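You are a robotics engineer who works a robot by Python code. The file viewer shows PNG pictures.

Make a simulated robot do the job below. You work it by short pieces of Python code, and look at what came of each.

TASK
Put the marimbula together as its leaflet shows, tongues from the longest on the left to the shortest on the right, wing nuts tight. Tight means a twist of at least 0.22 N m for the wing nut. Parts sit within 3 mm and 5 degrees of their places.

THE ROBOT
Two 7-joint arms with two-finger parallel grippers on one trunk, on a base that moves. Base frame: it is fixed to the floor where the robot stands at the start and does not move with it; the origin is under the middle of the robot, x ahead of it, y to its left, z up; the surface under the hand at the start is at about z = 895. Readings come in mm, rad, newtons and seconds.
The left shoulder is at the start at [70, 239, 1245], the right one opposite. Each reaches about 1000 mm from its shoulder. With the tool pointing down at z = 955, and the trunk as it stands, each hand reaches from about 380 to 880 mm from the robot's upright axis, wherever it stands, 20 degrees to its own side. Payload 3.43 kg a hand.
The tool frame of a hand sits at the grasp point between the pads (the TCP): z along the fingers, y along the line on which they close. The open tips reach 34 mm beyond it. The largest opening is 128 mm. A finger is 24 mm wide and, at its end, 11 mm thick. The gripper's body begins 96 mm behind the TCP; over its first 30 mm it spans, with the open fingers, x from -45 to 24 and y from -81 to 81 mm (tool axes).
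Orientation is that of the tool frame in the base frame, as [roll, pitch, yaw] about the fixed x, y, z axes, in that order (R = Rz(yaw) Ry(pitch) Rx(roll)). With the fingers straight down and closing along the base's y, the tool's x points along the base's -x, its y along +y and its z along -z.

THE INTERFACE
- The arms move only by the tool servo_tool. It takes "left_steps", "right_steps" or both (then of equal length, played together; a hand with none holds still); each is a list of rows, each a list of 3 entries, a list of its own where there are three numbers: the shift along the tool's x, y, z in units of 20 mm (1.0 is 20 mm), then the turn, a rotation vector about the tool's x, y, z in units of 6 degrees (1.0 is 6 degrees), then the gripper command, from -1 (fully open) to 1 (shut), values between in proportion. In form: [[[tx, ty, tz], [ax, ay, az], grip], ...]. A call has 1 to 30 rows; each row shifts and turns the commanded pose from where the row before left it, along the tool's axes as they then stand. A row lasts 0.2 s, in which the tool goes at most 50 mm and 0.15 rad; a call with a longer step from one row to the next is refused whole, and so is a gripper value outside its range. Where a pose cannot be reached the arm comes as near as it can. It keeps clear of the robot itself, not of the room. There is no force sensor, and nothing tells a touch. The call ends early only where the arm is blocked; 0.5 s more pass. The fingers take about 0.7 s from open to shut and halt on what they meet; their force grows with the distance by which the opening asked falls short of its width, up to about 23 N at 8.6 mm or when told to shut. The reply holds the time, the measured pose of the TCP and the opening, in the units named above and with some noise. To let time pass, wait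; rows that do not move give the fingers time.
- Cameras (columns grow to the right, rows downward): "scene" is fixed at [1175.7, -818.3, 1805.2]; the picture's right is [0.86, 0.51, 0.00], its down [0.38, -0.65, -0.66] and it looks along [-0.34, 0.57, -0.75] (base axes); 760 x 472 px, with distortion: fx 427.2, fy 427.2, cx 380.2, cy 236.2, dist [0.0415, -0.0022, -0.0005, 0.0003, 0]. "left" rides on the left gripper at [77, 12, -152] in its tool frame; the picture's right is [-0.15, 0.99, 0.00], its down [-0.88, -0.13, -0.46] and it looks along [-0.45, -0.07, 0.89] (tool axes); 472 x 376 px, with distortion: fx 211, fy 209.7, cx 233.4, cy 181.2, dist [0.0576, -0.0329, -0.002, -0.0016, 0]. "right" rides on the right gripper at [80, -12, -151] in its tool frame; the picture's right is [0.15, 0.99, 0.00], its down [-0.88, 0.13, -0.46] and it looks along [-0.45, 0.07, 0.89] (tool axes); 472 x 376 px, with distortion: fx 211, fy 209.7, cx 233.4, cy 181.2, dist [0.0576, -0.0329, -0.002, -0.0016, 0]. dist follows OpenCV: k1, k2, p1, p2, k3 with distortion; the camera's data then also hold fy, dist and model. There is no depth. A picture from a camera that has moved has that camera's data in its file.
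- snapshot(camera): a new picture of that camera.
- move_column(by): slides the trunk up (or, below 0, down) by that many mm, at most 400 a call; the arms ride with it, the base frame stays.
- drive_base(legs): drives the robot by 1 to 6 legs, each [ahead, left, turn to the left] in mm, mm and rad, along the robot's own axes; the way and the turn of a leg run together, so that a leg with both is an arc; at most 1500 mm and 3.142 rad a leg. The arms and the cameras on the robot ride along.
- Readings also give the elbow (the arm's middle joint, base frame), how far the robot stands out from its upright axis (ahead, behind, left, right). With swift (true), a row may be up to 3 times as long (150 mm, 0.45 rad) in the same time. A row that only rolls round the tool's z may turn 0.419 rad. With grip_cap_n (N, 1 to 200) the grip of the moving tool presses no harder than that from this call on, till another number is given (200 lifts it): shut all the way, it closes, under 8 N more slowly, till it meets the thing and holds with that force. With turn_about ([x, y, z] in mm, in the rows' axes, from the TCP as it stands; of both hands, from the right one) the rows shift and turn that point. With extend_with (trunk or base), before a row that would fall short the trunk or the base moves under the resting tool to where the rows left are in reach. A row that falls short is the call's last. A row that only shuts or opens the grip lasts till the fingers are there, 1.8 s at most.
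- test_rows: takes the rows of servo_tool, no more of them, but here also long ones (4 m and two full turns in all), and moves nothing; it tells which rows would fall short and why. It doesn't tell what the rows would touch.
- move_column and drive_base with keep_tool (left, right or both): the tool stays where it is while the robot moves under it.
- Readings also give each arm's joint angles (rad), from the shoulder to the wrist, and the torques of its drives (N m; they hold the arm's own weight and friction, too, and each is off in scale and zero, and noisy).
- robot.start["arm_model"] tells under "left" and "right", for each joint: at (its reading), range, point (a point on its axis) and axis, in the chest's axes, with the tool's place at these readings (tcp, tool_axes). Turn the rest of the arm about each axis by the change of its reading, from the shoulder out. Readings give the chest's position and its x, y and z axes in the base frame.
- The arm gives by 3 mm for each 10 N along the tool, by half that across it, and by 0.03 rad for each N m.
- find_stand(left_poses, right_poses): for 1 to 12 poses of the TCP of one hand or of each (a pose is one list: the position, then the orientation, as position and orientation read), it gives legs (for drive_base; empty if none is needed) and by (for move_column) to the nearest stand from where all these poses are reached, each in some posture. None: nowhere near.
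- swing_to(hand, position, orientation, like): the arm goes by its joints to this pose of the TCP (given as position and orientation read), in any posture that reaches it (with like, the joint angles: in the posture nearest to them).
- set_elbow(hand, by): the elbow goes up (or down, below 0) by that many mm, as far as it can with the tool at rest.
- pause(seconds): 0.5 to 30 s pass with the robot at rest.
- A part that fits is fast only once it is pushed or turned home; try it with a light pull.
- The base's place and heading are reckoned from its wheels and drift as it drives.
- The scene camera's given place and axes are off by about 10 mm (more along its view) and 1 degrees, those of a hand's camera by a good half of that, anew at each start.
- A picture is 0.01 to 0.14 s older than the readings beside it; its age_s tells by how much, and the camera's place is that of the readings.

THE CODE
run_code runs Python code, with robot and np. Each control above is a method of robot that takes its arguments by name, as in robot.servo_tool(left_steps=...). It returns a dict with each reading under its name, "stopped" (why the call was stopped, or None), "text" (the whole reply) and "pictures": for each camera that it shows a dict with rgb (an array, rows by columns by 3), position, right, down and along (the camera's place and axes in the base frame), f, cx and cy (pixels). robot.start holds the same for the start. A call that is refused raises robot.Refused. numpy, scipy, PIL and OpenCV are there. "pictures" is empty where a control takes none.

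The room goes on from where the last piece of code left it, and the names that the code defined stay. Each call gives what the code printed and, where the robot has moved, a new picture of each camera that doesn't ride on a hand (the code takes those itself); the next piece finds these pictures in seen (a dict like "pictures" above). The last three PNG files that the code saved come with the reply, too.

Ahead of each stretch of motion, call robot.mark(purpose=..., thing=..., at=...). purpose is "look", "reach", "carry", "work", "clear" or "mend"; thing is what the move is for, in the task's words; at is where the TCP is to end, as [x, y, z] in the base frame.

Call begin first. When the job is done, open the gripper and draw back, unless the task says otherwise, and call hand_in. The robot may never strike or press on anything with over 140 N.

Request:
begin()

```text
The code runs in /workdir/runs/start0.
time_s: 0.0
left_position: [595.0, 18.2, 1223.1]
left_orientation: [3.14, 0.0, -3.14]
left_grip_width: 127.9
left_joint angles: [1.864, 0.269, -1.417, 1.51, -1.297, 1.812, -1.847]
left_joint torques: [21.36, -1.29, 7.63, -1.57, 0.1, 0.02, 0.07]
left_elbow: [472.0, 321.8, 1374.1]
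right_position: [449.3, -403.0, 1208.5]
right_orientation: [3.141, -0.001, -3.14]
right_grip_width: 127.7
right_joint angles: [-0.22, 2.224, 0.368, 2.068, -0.965, 1.351, -2.517]
right_joint torques: [11.5, 13.45, 7.03, -3.17, -0.11, 0.23, -0.05]
right_elbow: [156.3, -575.3, 1499.6]
trunk travel left (down, up): [-725.0, 215.0]
robot x, y, heading: [-1.5, 2.4, 0.0]
stands out: [644.0, 299.0, 393.0, 663.0]
chest position: [4.2, -1.4, 1244.2]
chest axes: [[1.0, 0.0, -0.0036], [0.0, 1.0, 0.0014], [0.0036, -0.0014, 1.0]]
at 0 s; pictures: scene
```

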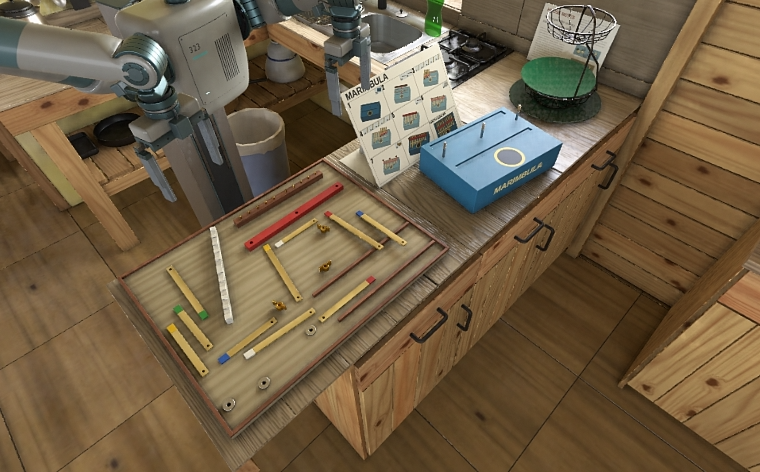

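```python
import cv2, json
from PIL import Image
print({k:(v if k not in ('pictures','text') else '') for k,v in robot.start.items()})
def save(a,name,scale=1,crop=None):
    if isinstance(a,dict): a=a['rgb']
    if crop is not None:
        x0,y0,x1,y1=crop; a=a[y0:y1,x0:x1]
    a=cv2.resize(np.ascontiguousarray(a),None,fx=scale,fy=scale,interpolation=cv2.INTER_CUBIC)
    Image.fromarray(a).save(name)
r=robot.snapshot(camera='left'); print(r.keys()); L0=r['pictures']['left']; print({k:v for k,v in L0.items() if k!='rgb'})
r=robot.snapshot(camera='right'); R0=r['pictures']['right']
r=robot.snapshot(camera='scene'); S0=r['pictures']['scene']; print({k:v for k,v in S0.items() if k!='rgb'})
save(L0,'l.png',2.5); save(R0,'r.png',2.5); save(S0,'s.png',4,(330,30,590,230))
```

```text
{'stopped': None, 'text': '', 'time_s': 0.0, 'left_position': [595.0, 18.2, 1223.1], 'left_orientation': [3.14, 0.0, -3.14], 'left_grip_width': 127.9, 'left_joint angles': [1.864, 0.269, -1.417, 1.51, -1.297, 1.812, -1.847], 'left_joint torques': [21.36, -1.29, 7.63, -1.57, 0.1, 0.02, 0.07], 'left_elbow': [472.0, 321.8, 1374.1], 'right_position': [449.3, -403.0, 1208.5], 'right_orientation': [3.141, -0.001, -3.14], 'right_grip_width': 127.7, 'right_joint angles': [-0.22, 2.224, 0.368, 2.068, -0.965, 1.351, -2.517], 'right_joint torques': [11.5, 13.45, 7.03, -3.17, -0.11, 0.23, -0.05], 'right_elbow': [156.3, -575.3, 1499.6], 'trunk travel left (down, up)': [-725.0, 215.0], 'robot x, y, heading': [-1.5, 2.4, 0.0], 'stands out': [644.0, 299.0, 393.0, 663.0], 'chest position': [4.2, -1.4, 1244.2], 'chest axes': [[1.0, 0.0, -0.0036], [0.0, 1.0, 0.0014], [0.0036, -0.0014, 1.0]], 'pictures': '', 'arm_model': {'left': {'at': [1.86419, 0.26965, -1.41651, 1.50936, -1.29765, 1.81183, -1.84673], 'range': [[-1.15192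, 2.96706], [-0.40143, 2.56563], [-2.56563, 2.56563], [0.03491, 2.51327], [-2.86234, 2.86234], [-2.00713, 2.00713], [-3.00197, 3.00197]], 'point': [[65.5, 165.0, 0.4], [65.5, 241.2, 0.3], [183.9, 275.5, 36.5], [467.0, 324.4, 128.3], [525.0, 234.4, 163.1], [585.1, 20.6, 218.6], [585.5, 20.5, 163.6]], 'axis': [[0.0, -1.0, 0.0014], [-0.2927, 0.0013, 0.9562], [-0.9217, -0.2668, -0.2818], [0.3284, -0.1494, -0.9327], [-0.2629, 0.934, -0.2422], [0.9622, 0.2723, 0.0058], [-0.0066, 0.0018, 1.0]], 'slides': [False, False, False, False, False, False, False], 'tcp': [586.7, 20.2, -17.4], 'tool_axes': [[-1.0, 0.0001, -0.0066], [0.0001, 1.0, -0.0018], [0.0066, -0.0018, -1.0]]}, 'right': {'at': [-0.22044, 2.22303, 0.36739, 2.06752, -0.96587, 1.35019, -2.51746], 'range': [[-1.15192, 2.96706], [-0.40143, 2.56563], [-2.56563, 2.56563], [0.03491, 2.51327], [-2.86234, 2.86234], [-2.00713, 2.00713], [-3.00197, 3.00197]], 'point': [[65.5, -161.5, 0.8], [65.5, -237.7, 0.9], [82.2, -339.7, 77.3], [153.1, -570.7, 257.9], [257.4, -528.7, 253.0], [438.9, -398.2, 203.9], [439.3, -398.2, 148.9]], 'axis': [[0.0, -1.0, 0.0014], [-0.9766, 0.0003, 0.2151], [0.1305, -0.7939, 0.5939], [-0.1913, 0.5676, 0.8008], [0.793, 0.5702, -0.2146], [-0.5846, 0.8113, -0.0046], [0.0061, -0.0012, -1.0]], 'slides': [False, False, False, False, False, False, False], 'tcp': [440.4, -398.4, -32.1], 'tool_axes': [[-1.0, -0.0003, -0.0061], [-0.0003, 1.0, -0.0012], [0.0061, -0.0012, -1.0]]}}}
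dict_keys(['stopped', 'text', 'taken', 'pictures'])
{'position': array([ 519.2,   26.9, 1373.3]), 'right': array([ 1.463e-01,  9.892e-01, -1.000e-04]), 'down': array([ 0.8808, -0.1302,  0.4551]), 'along': array([ 0.4502, -0.0667, -0.8904]), 'f': 211.0, 'cx': 233.4, 'cy': 181.2, 'fy': 209.7, 'dist': array([ 0.0576, -0.0329, -0.002 , -0.0016,  0.    ]), 'model': 'radial', 'age_s': 0.026}
{'position': array([1175.7, -818.3, 1805.2]), 'right': array([0.8614, 0.5079, 0.    ]), 'down': array([ 0.3804, -0.6451, -0.6626]), 'along': array([-0.3366,  0.5708, -0.7489]), 'f': 427.2, 'cx': 380.2, 'cy': 236.2, 'fy': 427.2, 'dist': array([ 0.0415, -0.0022, -0.0005,  0.0003,  0.    ]), 'model': 'radial', 'age_s': 0.019}
at 0 s; pictures: l.png, r.png, s.png
```

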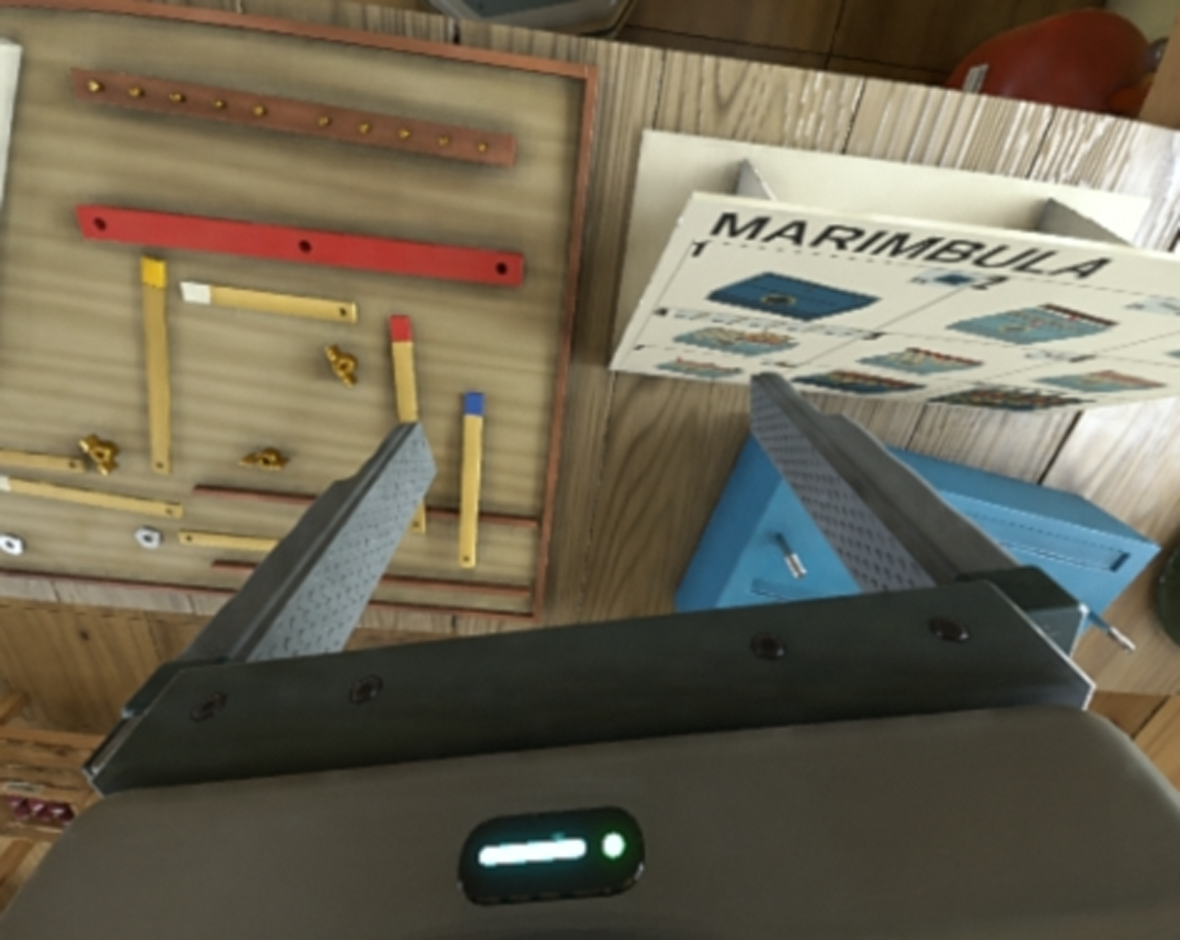

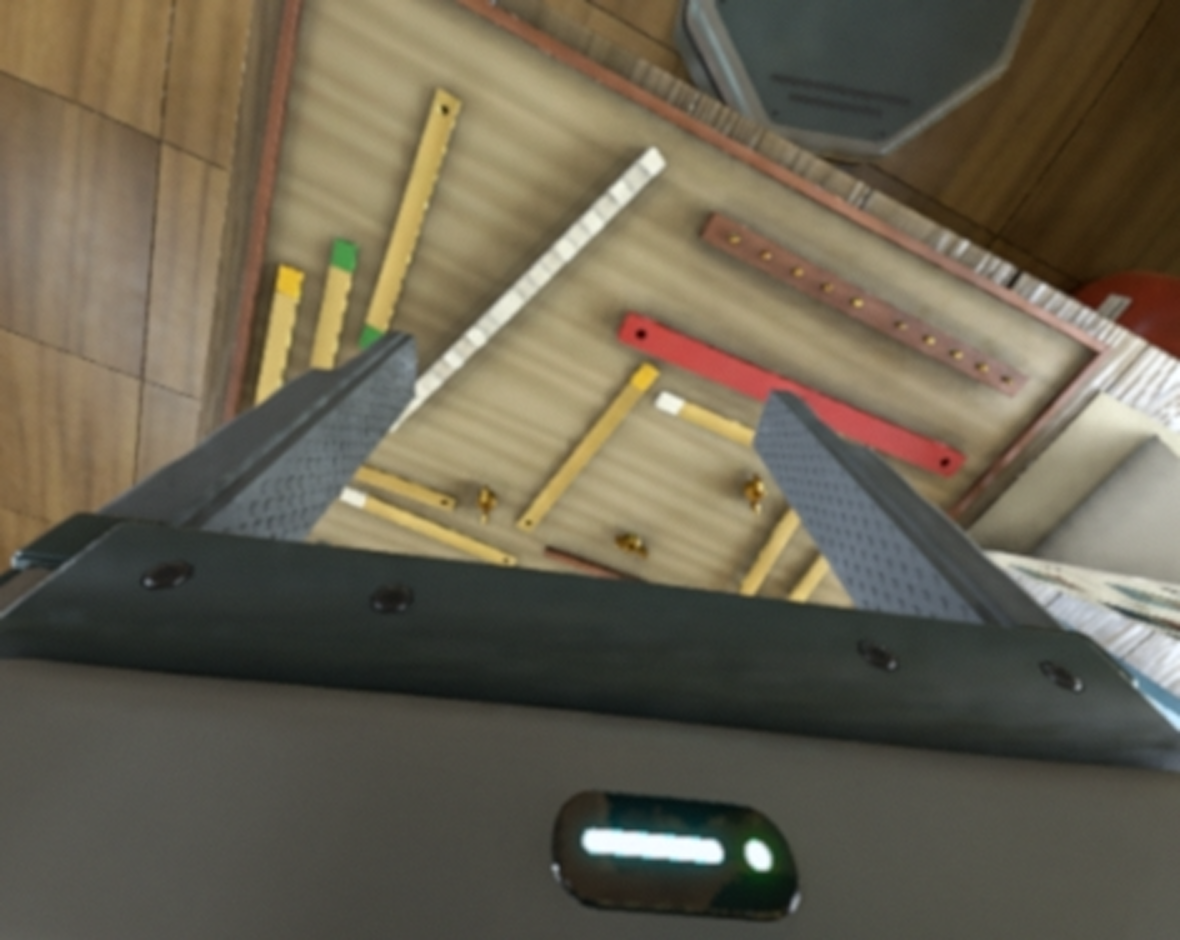

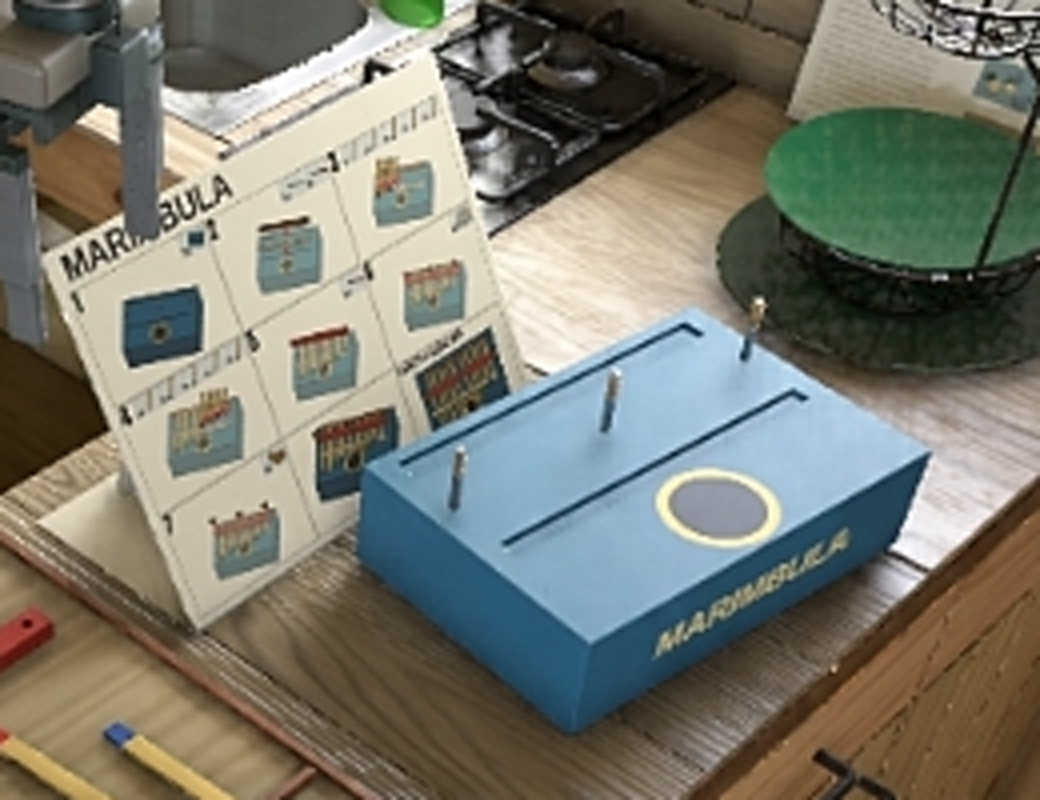

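```python
from scipy.spatial.transform import Rotation as Rot
def snap(cam,n=1):
    ims=[];ps=[]
    for i in range(n):
        p=robot.snapshot(camera=cam)['pictures'][cam]; ims.append(p['rgb'].astype(np.float32)); ps.append(p)
    p=dict(ps[-1]); p['rgb']=np.clip(np.mean(ims,0)+.5,0,255).astype(np.uint8); p['f32']=np.mean(ims,0)
    for k in ('position','right','down','along'):
        p[k]=np.mean([q[k] for q in ps],0)
    return p
def K(p): return np.array([[p['f'],0,p['cx']],[0,p.get('fy',p['f']),p['cy']],[0,0,1.]])
def CR(p):
    M=np.array([p['right'],p['down'],p['along']]).T
    u,s,v=np.linalg.svd(M); return u@v
def ray(p,uv):
    uv=np.asarray(uv,float).reshape(-1,1,2)
    n=cv2.undistortPoints(uv,K(p),np.asarray(p['dist'],float)).reshape(-1,2)
    d=np.c_[n,np.ones(len(n))]@CR(p).T
    return d/np.linalg.norm(d,axis=1,keepdims=True)
def onz(p,uv,z):
    d=ray(p,uv); o=np.asarray(p['position'])
    P=o+d*((z-o[2])/d[:,2])[:,None]
    return P[0] if np.ndim(uv)==1 else P
def proj(p,P):
    P=np.asarray(P,float); Q=(P.reshape(-1,3)-p['position'])@CR(p)
    uv,_=cv2.projectPoints(Q,np.zeros(3),np.zeros(3),K(p),np.asarray(p['dist'],float))
    uv=uv.reshape(-1,2)
    return uv[0] if P.ndim==1 else uv
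def tri(obs):
    A=np.zeros((3,3));b=np.zeros(3)
    for p,uv in obs:
        d=ray(p,uv)[0]; M=np.eye(3)-np.outer(d,d); A+=M; b+=M@p['position']
    X=np.linalg.solve(A,b)
    return X,[np.round(proj(p,X)-np.asarray(uv),1) for p,uv in obs]
def plane_view(p,O,ex,ey,w,h,res):
    # O top-left, ex to right, ey down; w,h in mm; res px per mm
    xs=np.arange(int(w*res))/res; ys=np.arange(int(h*res))/res
    X,Y=np.meshgrid(xs,ys)
    P=np.asarray(O,float)+X[...,None]*np.asarray(ex,float)+Y[...,None]*np.asarray(ey,float)
    Q=(P.reshape(-1,3)-p['position'])@CR(p)
    x=Q[:,0]/Q[:,2]; y=Q[:,1]/Q[:,2]; r2=x*x+y*y
    k1,k2,p1,p2,k3=p['dist']
    f=1+k1*r2+k2*r2*r2
    xd=x*f+2*p1*x*y+p2*(r2+2*x*x); yd=y*f+p1*(r2+2*y*y)+2*p2*x*y
    u=p['f']*xd+p['cx']; v=p['fy']*yd+p['cy']
    bad=(Q[:,2]<=0)|(r2>2.6); u[bad]=-10; v[bad]=-10
    return cv2.remap(p['rgb'],u.reshape(X.shape).astype(np.float32),v.reshape(X.shape).astype(np.float32),cv2.INTER_CUBIC)
def topview(p,z,x0,x1,y0,y1,res=2,grid=50,name=None):
    # picture: right = +y, down = +x (as seen from the box's front)
    im=np.ascontiguousarray(plane_view(p,[x0,y0,z],[0,1,0],[1,0,0],y1-y0,x1-x0,res))
    if grid:
        for x in np.arange(np.ceil(x0/grid)*grid,x1,grid):
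            v=int(round((x-x0)*res)); cv2.line(im,(0,v),(12,v),(255,255,255),1); cv2.putText(im,'%d'%x,(14,v+4),0,0.4,(255,255,255),1)
            for y in np.arange(np.ceil(y0/grid)*grid,y1,grid):
                u=int(round((y-y0)*res)); cv2.drawMarker(im,(u,v),(0,255,255),cv2.MARKER_CROSS,5,1)
        for y in np.arange(np.ceil(y0/grid)*grid,y1,grid):
            u=int(round((y-y0)*res)); cv2.line(im,(u,0),(u,12),(255,255,255),1); cv2.putText(im,'%d'%y,(u-14,24),0,0.4,(255,255,255),1)
    if name: Image.fromarray(im).save(name)
    return im
S0=snap('scene',12); L0=snap('left',8); R0=snap('right',8)
save(S0,'s.png',3.5,(110,150,460,450))
save(S0,'s2.png',8,(335,35,470,195))
topview(S0,900,300,950,-700,450,1.2,name='t.png')
```

```text
at 0 s; pictures: s.png, s2.png, t.png
```

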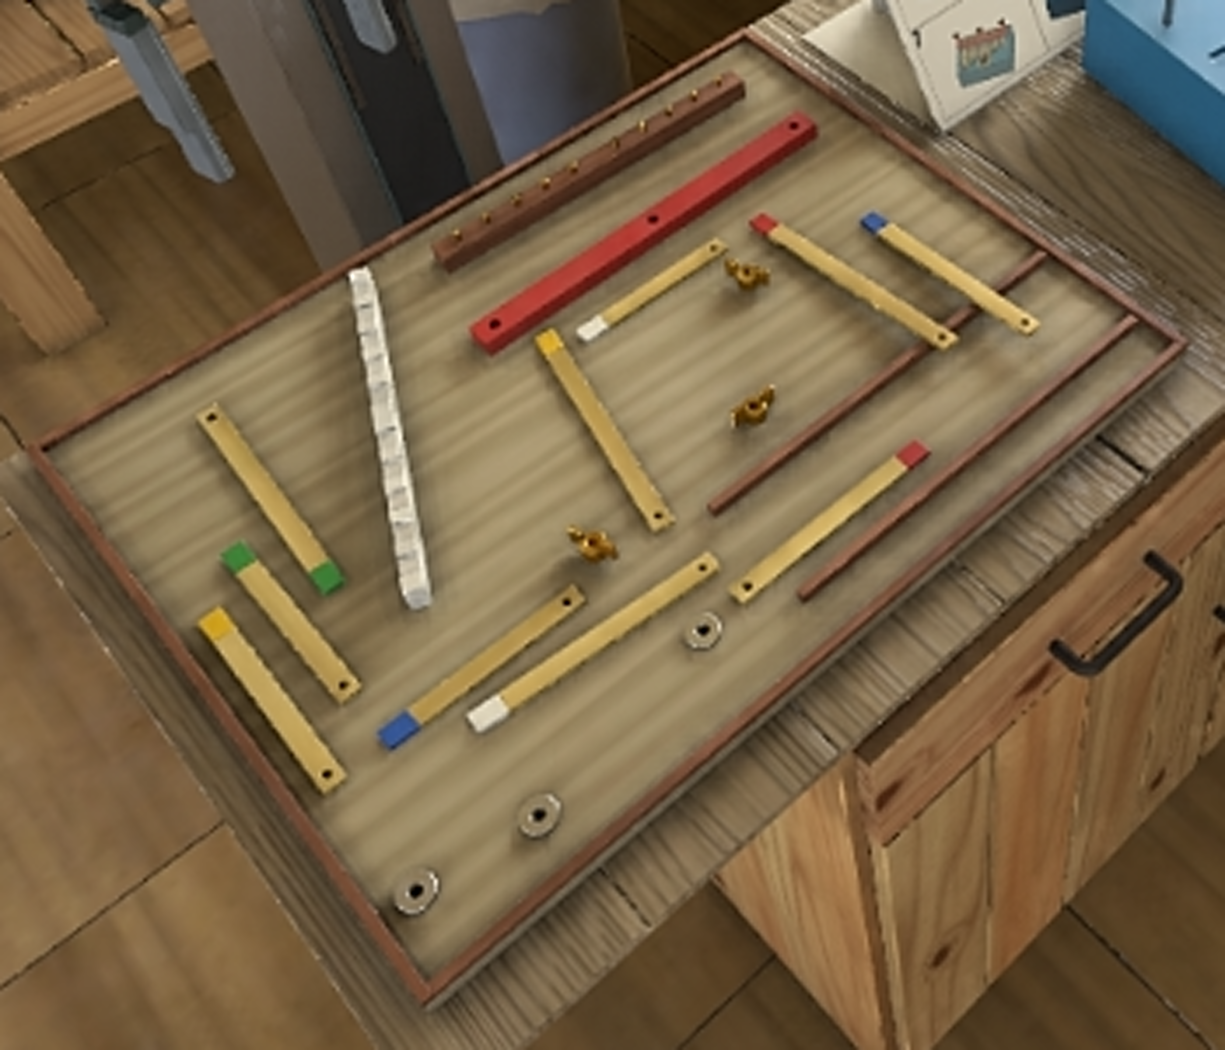

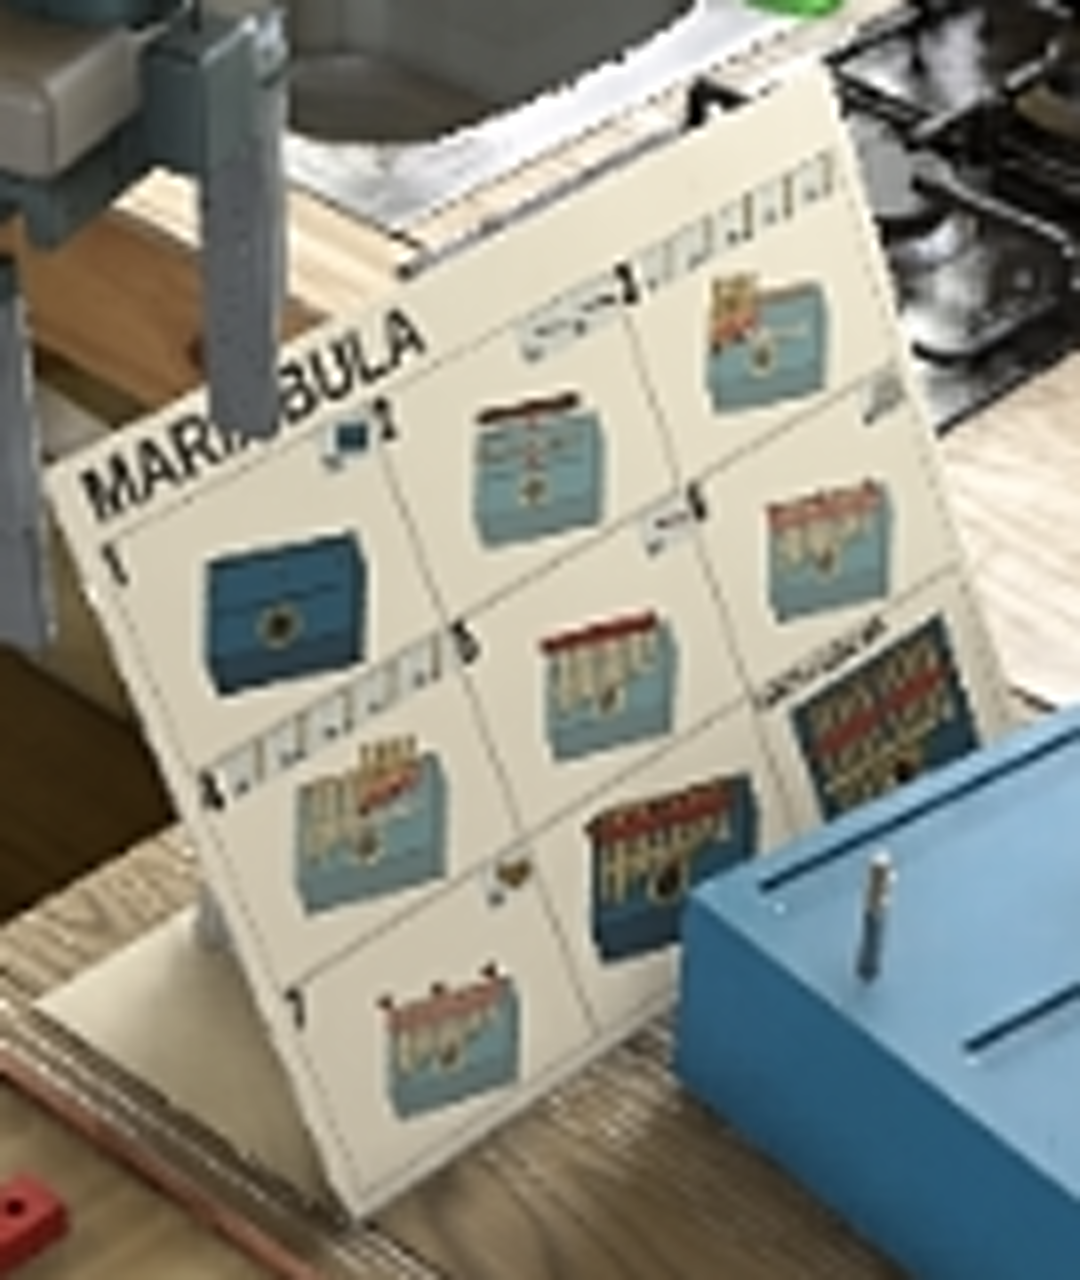

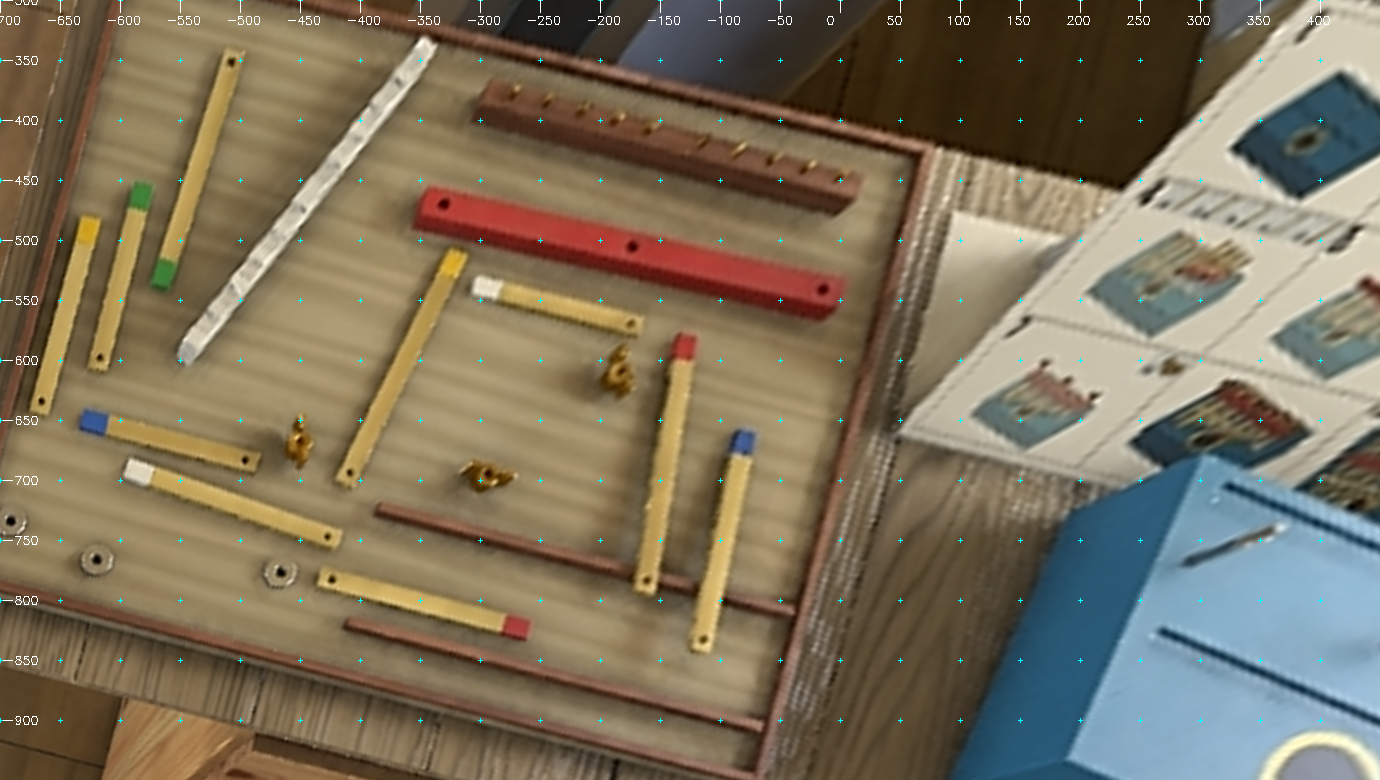

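```python
def zoom(p,x0,y0,x1,y1,s,name,step=10,pts=None):
    a=p['rgb'] if isinstance(p,dict) else p
    M=np.array([[s,0,-x0*s],[0,s,-y0*s]],float)
    im=cv2.warpAffine(a,M,(int((x1-x0)*s),int((y1-y0)*s)),flags=cv2.INTER_CUBIC)
    if step:
        for x in range(int(np.ceil(x0/step)*step),int(x1),step):
            u=int((x-x0)*s); cv2.line(im,(u,0),(u,8),(0,255,255),1); cv2.putText(im,str(x),(u-12,20),0,0.38,(0,255,255),1)
        for y in range(int(np.ceil(y0/step)*step),int(y1),step):
            v=int((y-y0)*s); cv2.line(im,(0,v),(8,v),(0,255,255),1); cv2.putText(im,str(y),(10,v+4),0,0.38,(0,255,255),1)
    if pts is not None:
        for q in np.reshape(pts,(-1,2)):
            cv2.drawMarker(im,(int(round((q[0]-x0)*s)),int(round((q[1]-y0)*s))),(255,0,255),cv2.MARKER_CROSS,9,1)
    if name: Image.fromarray(im).save(name)
    return im
zoom(S0,410,95,570,220,8,'a.png')
zoom(L0,230,40,472,270,5,'b.png')
zoom(L0,0,0,245,255,5,'c.png')
```

```text
at 0 s; pictures: a.png, b.png, c.png
```

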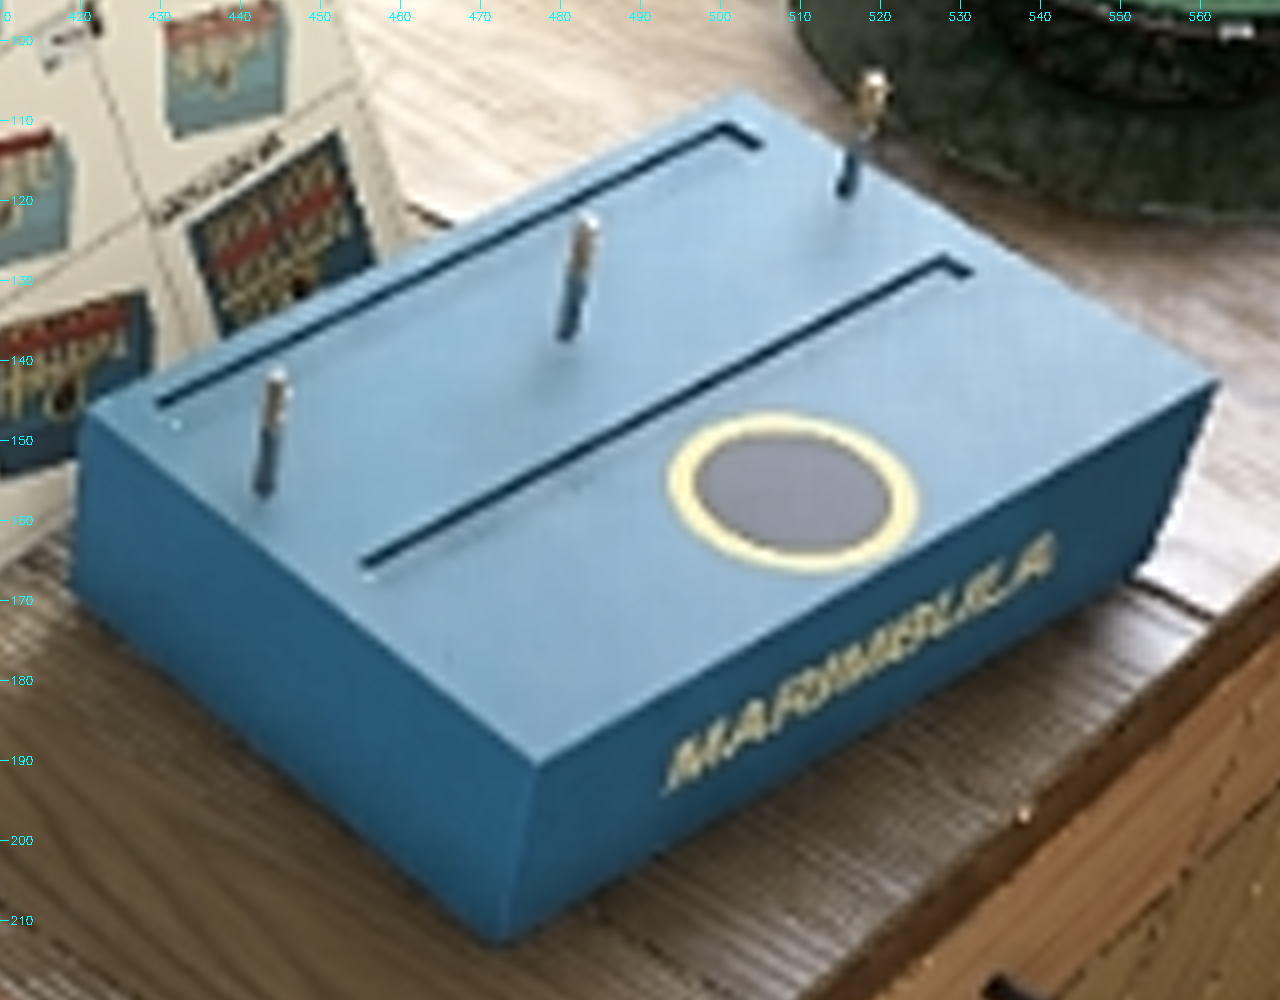

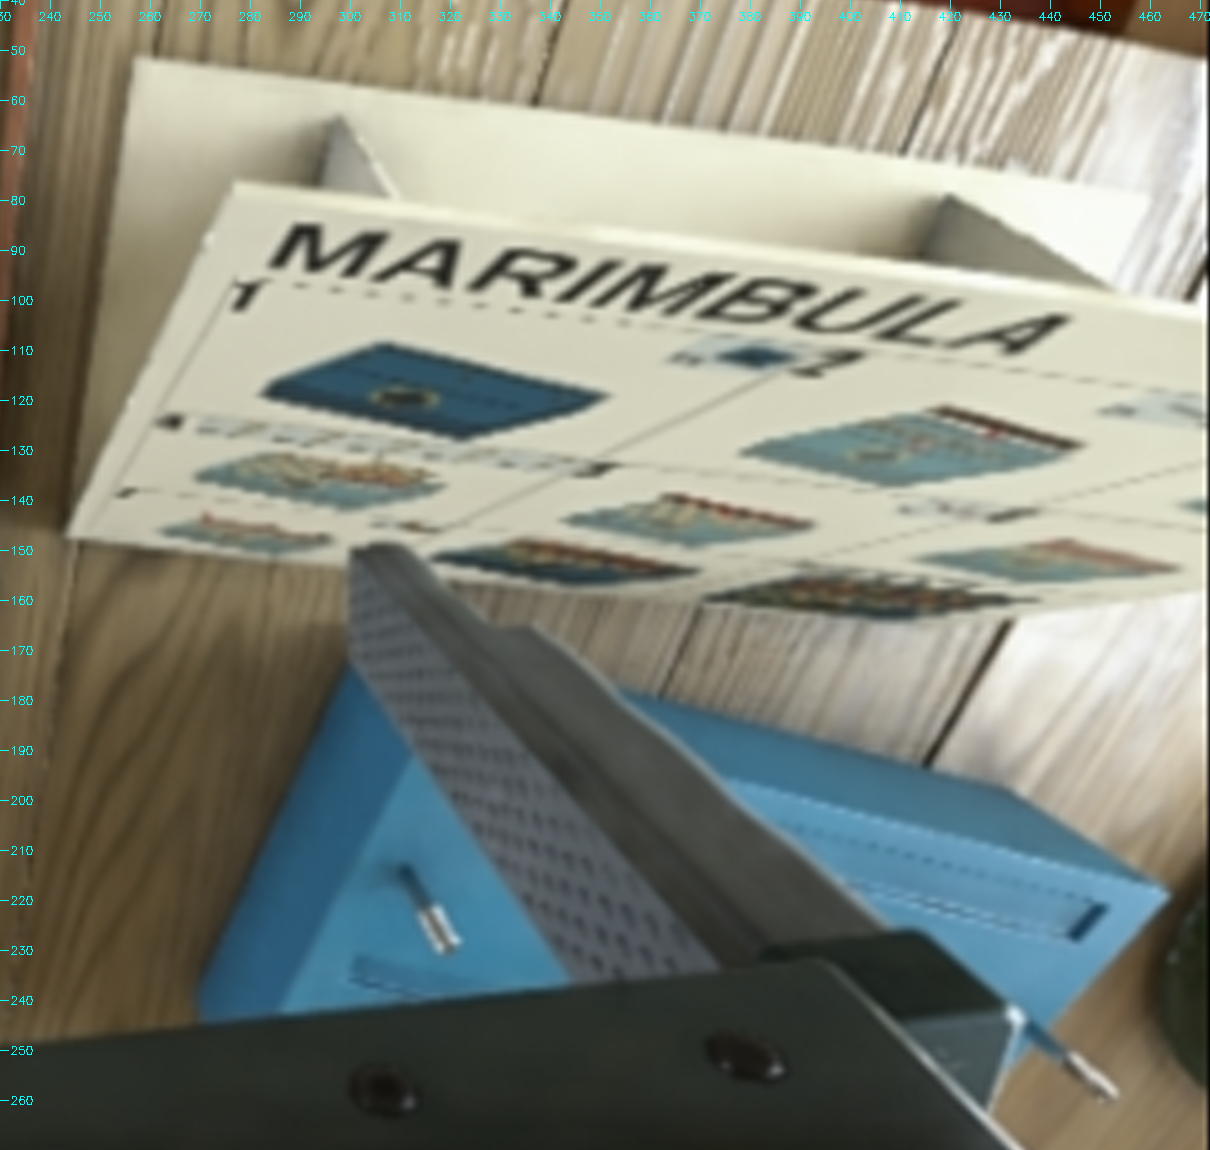

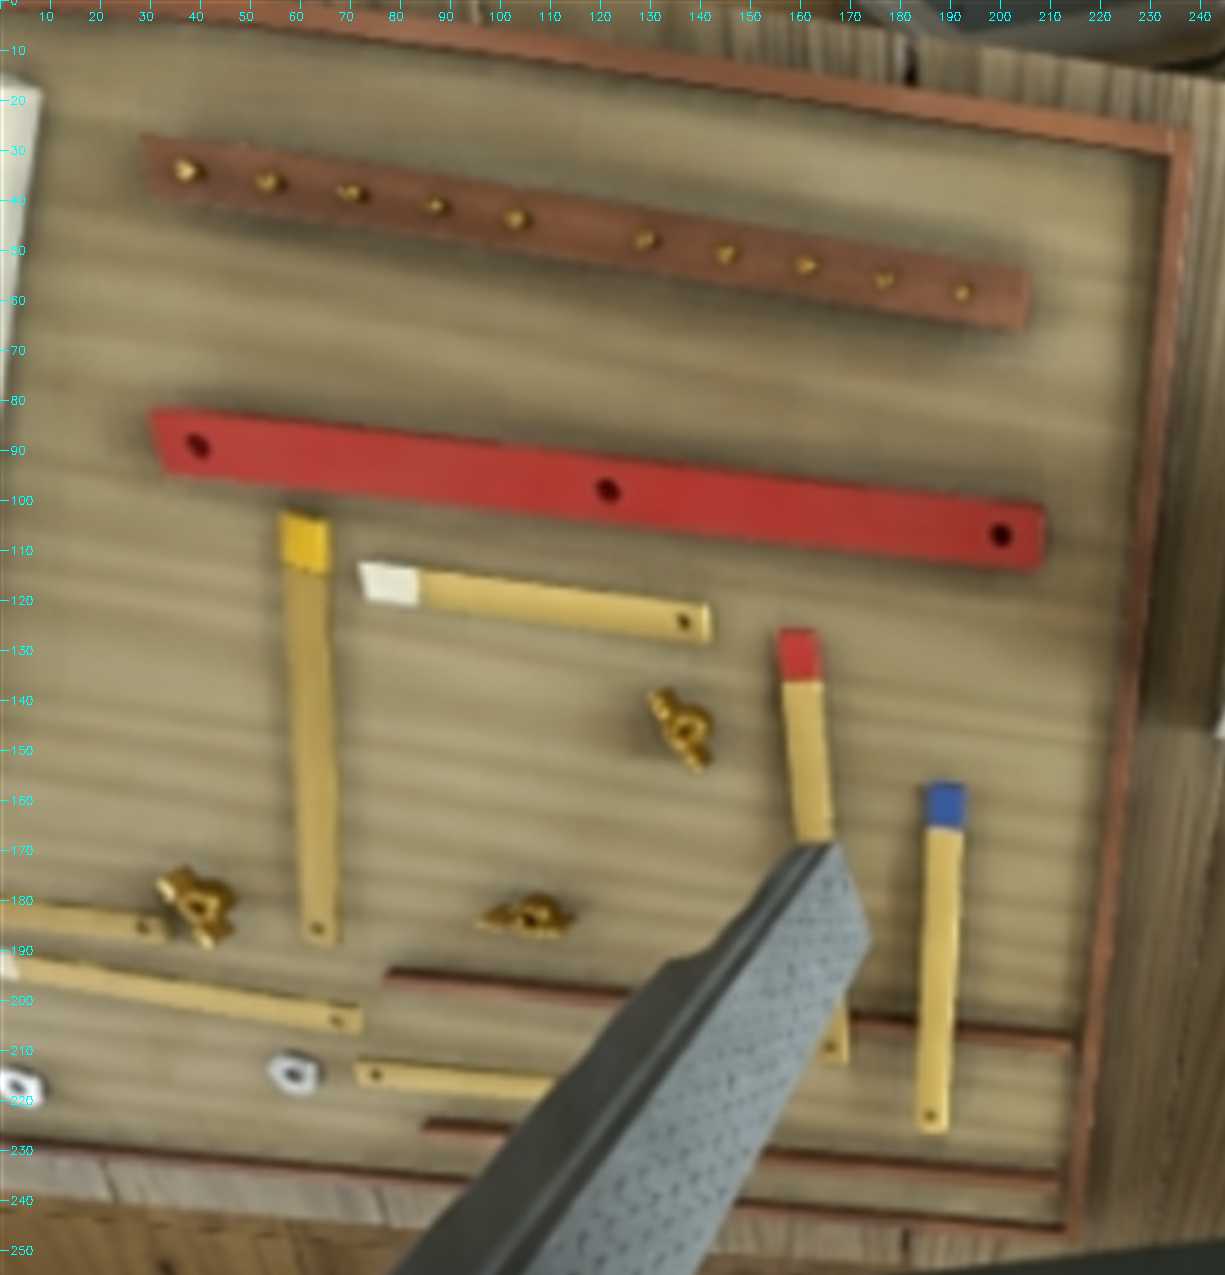

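```python
zoom(S0,225,150,455,330,6,'a.png')
zoom(S0,110,215,340,445,5.5,'b.png')
zoom(R0,90,20,450,250,4,'c.png')
```

```text
at 0 s; pictures: a.png, b.png, c.png
```

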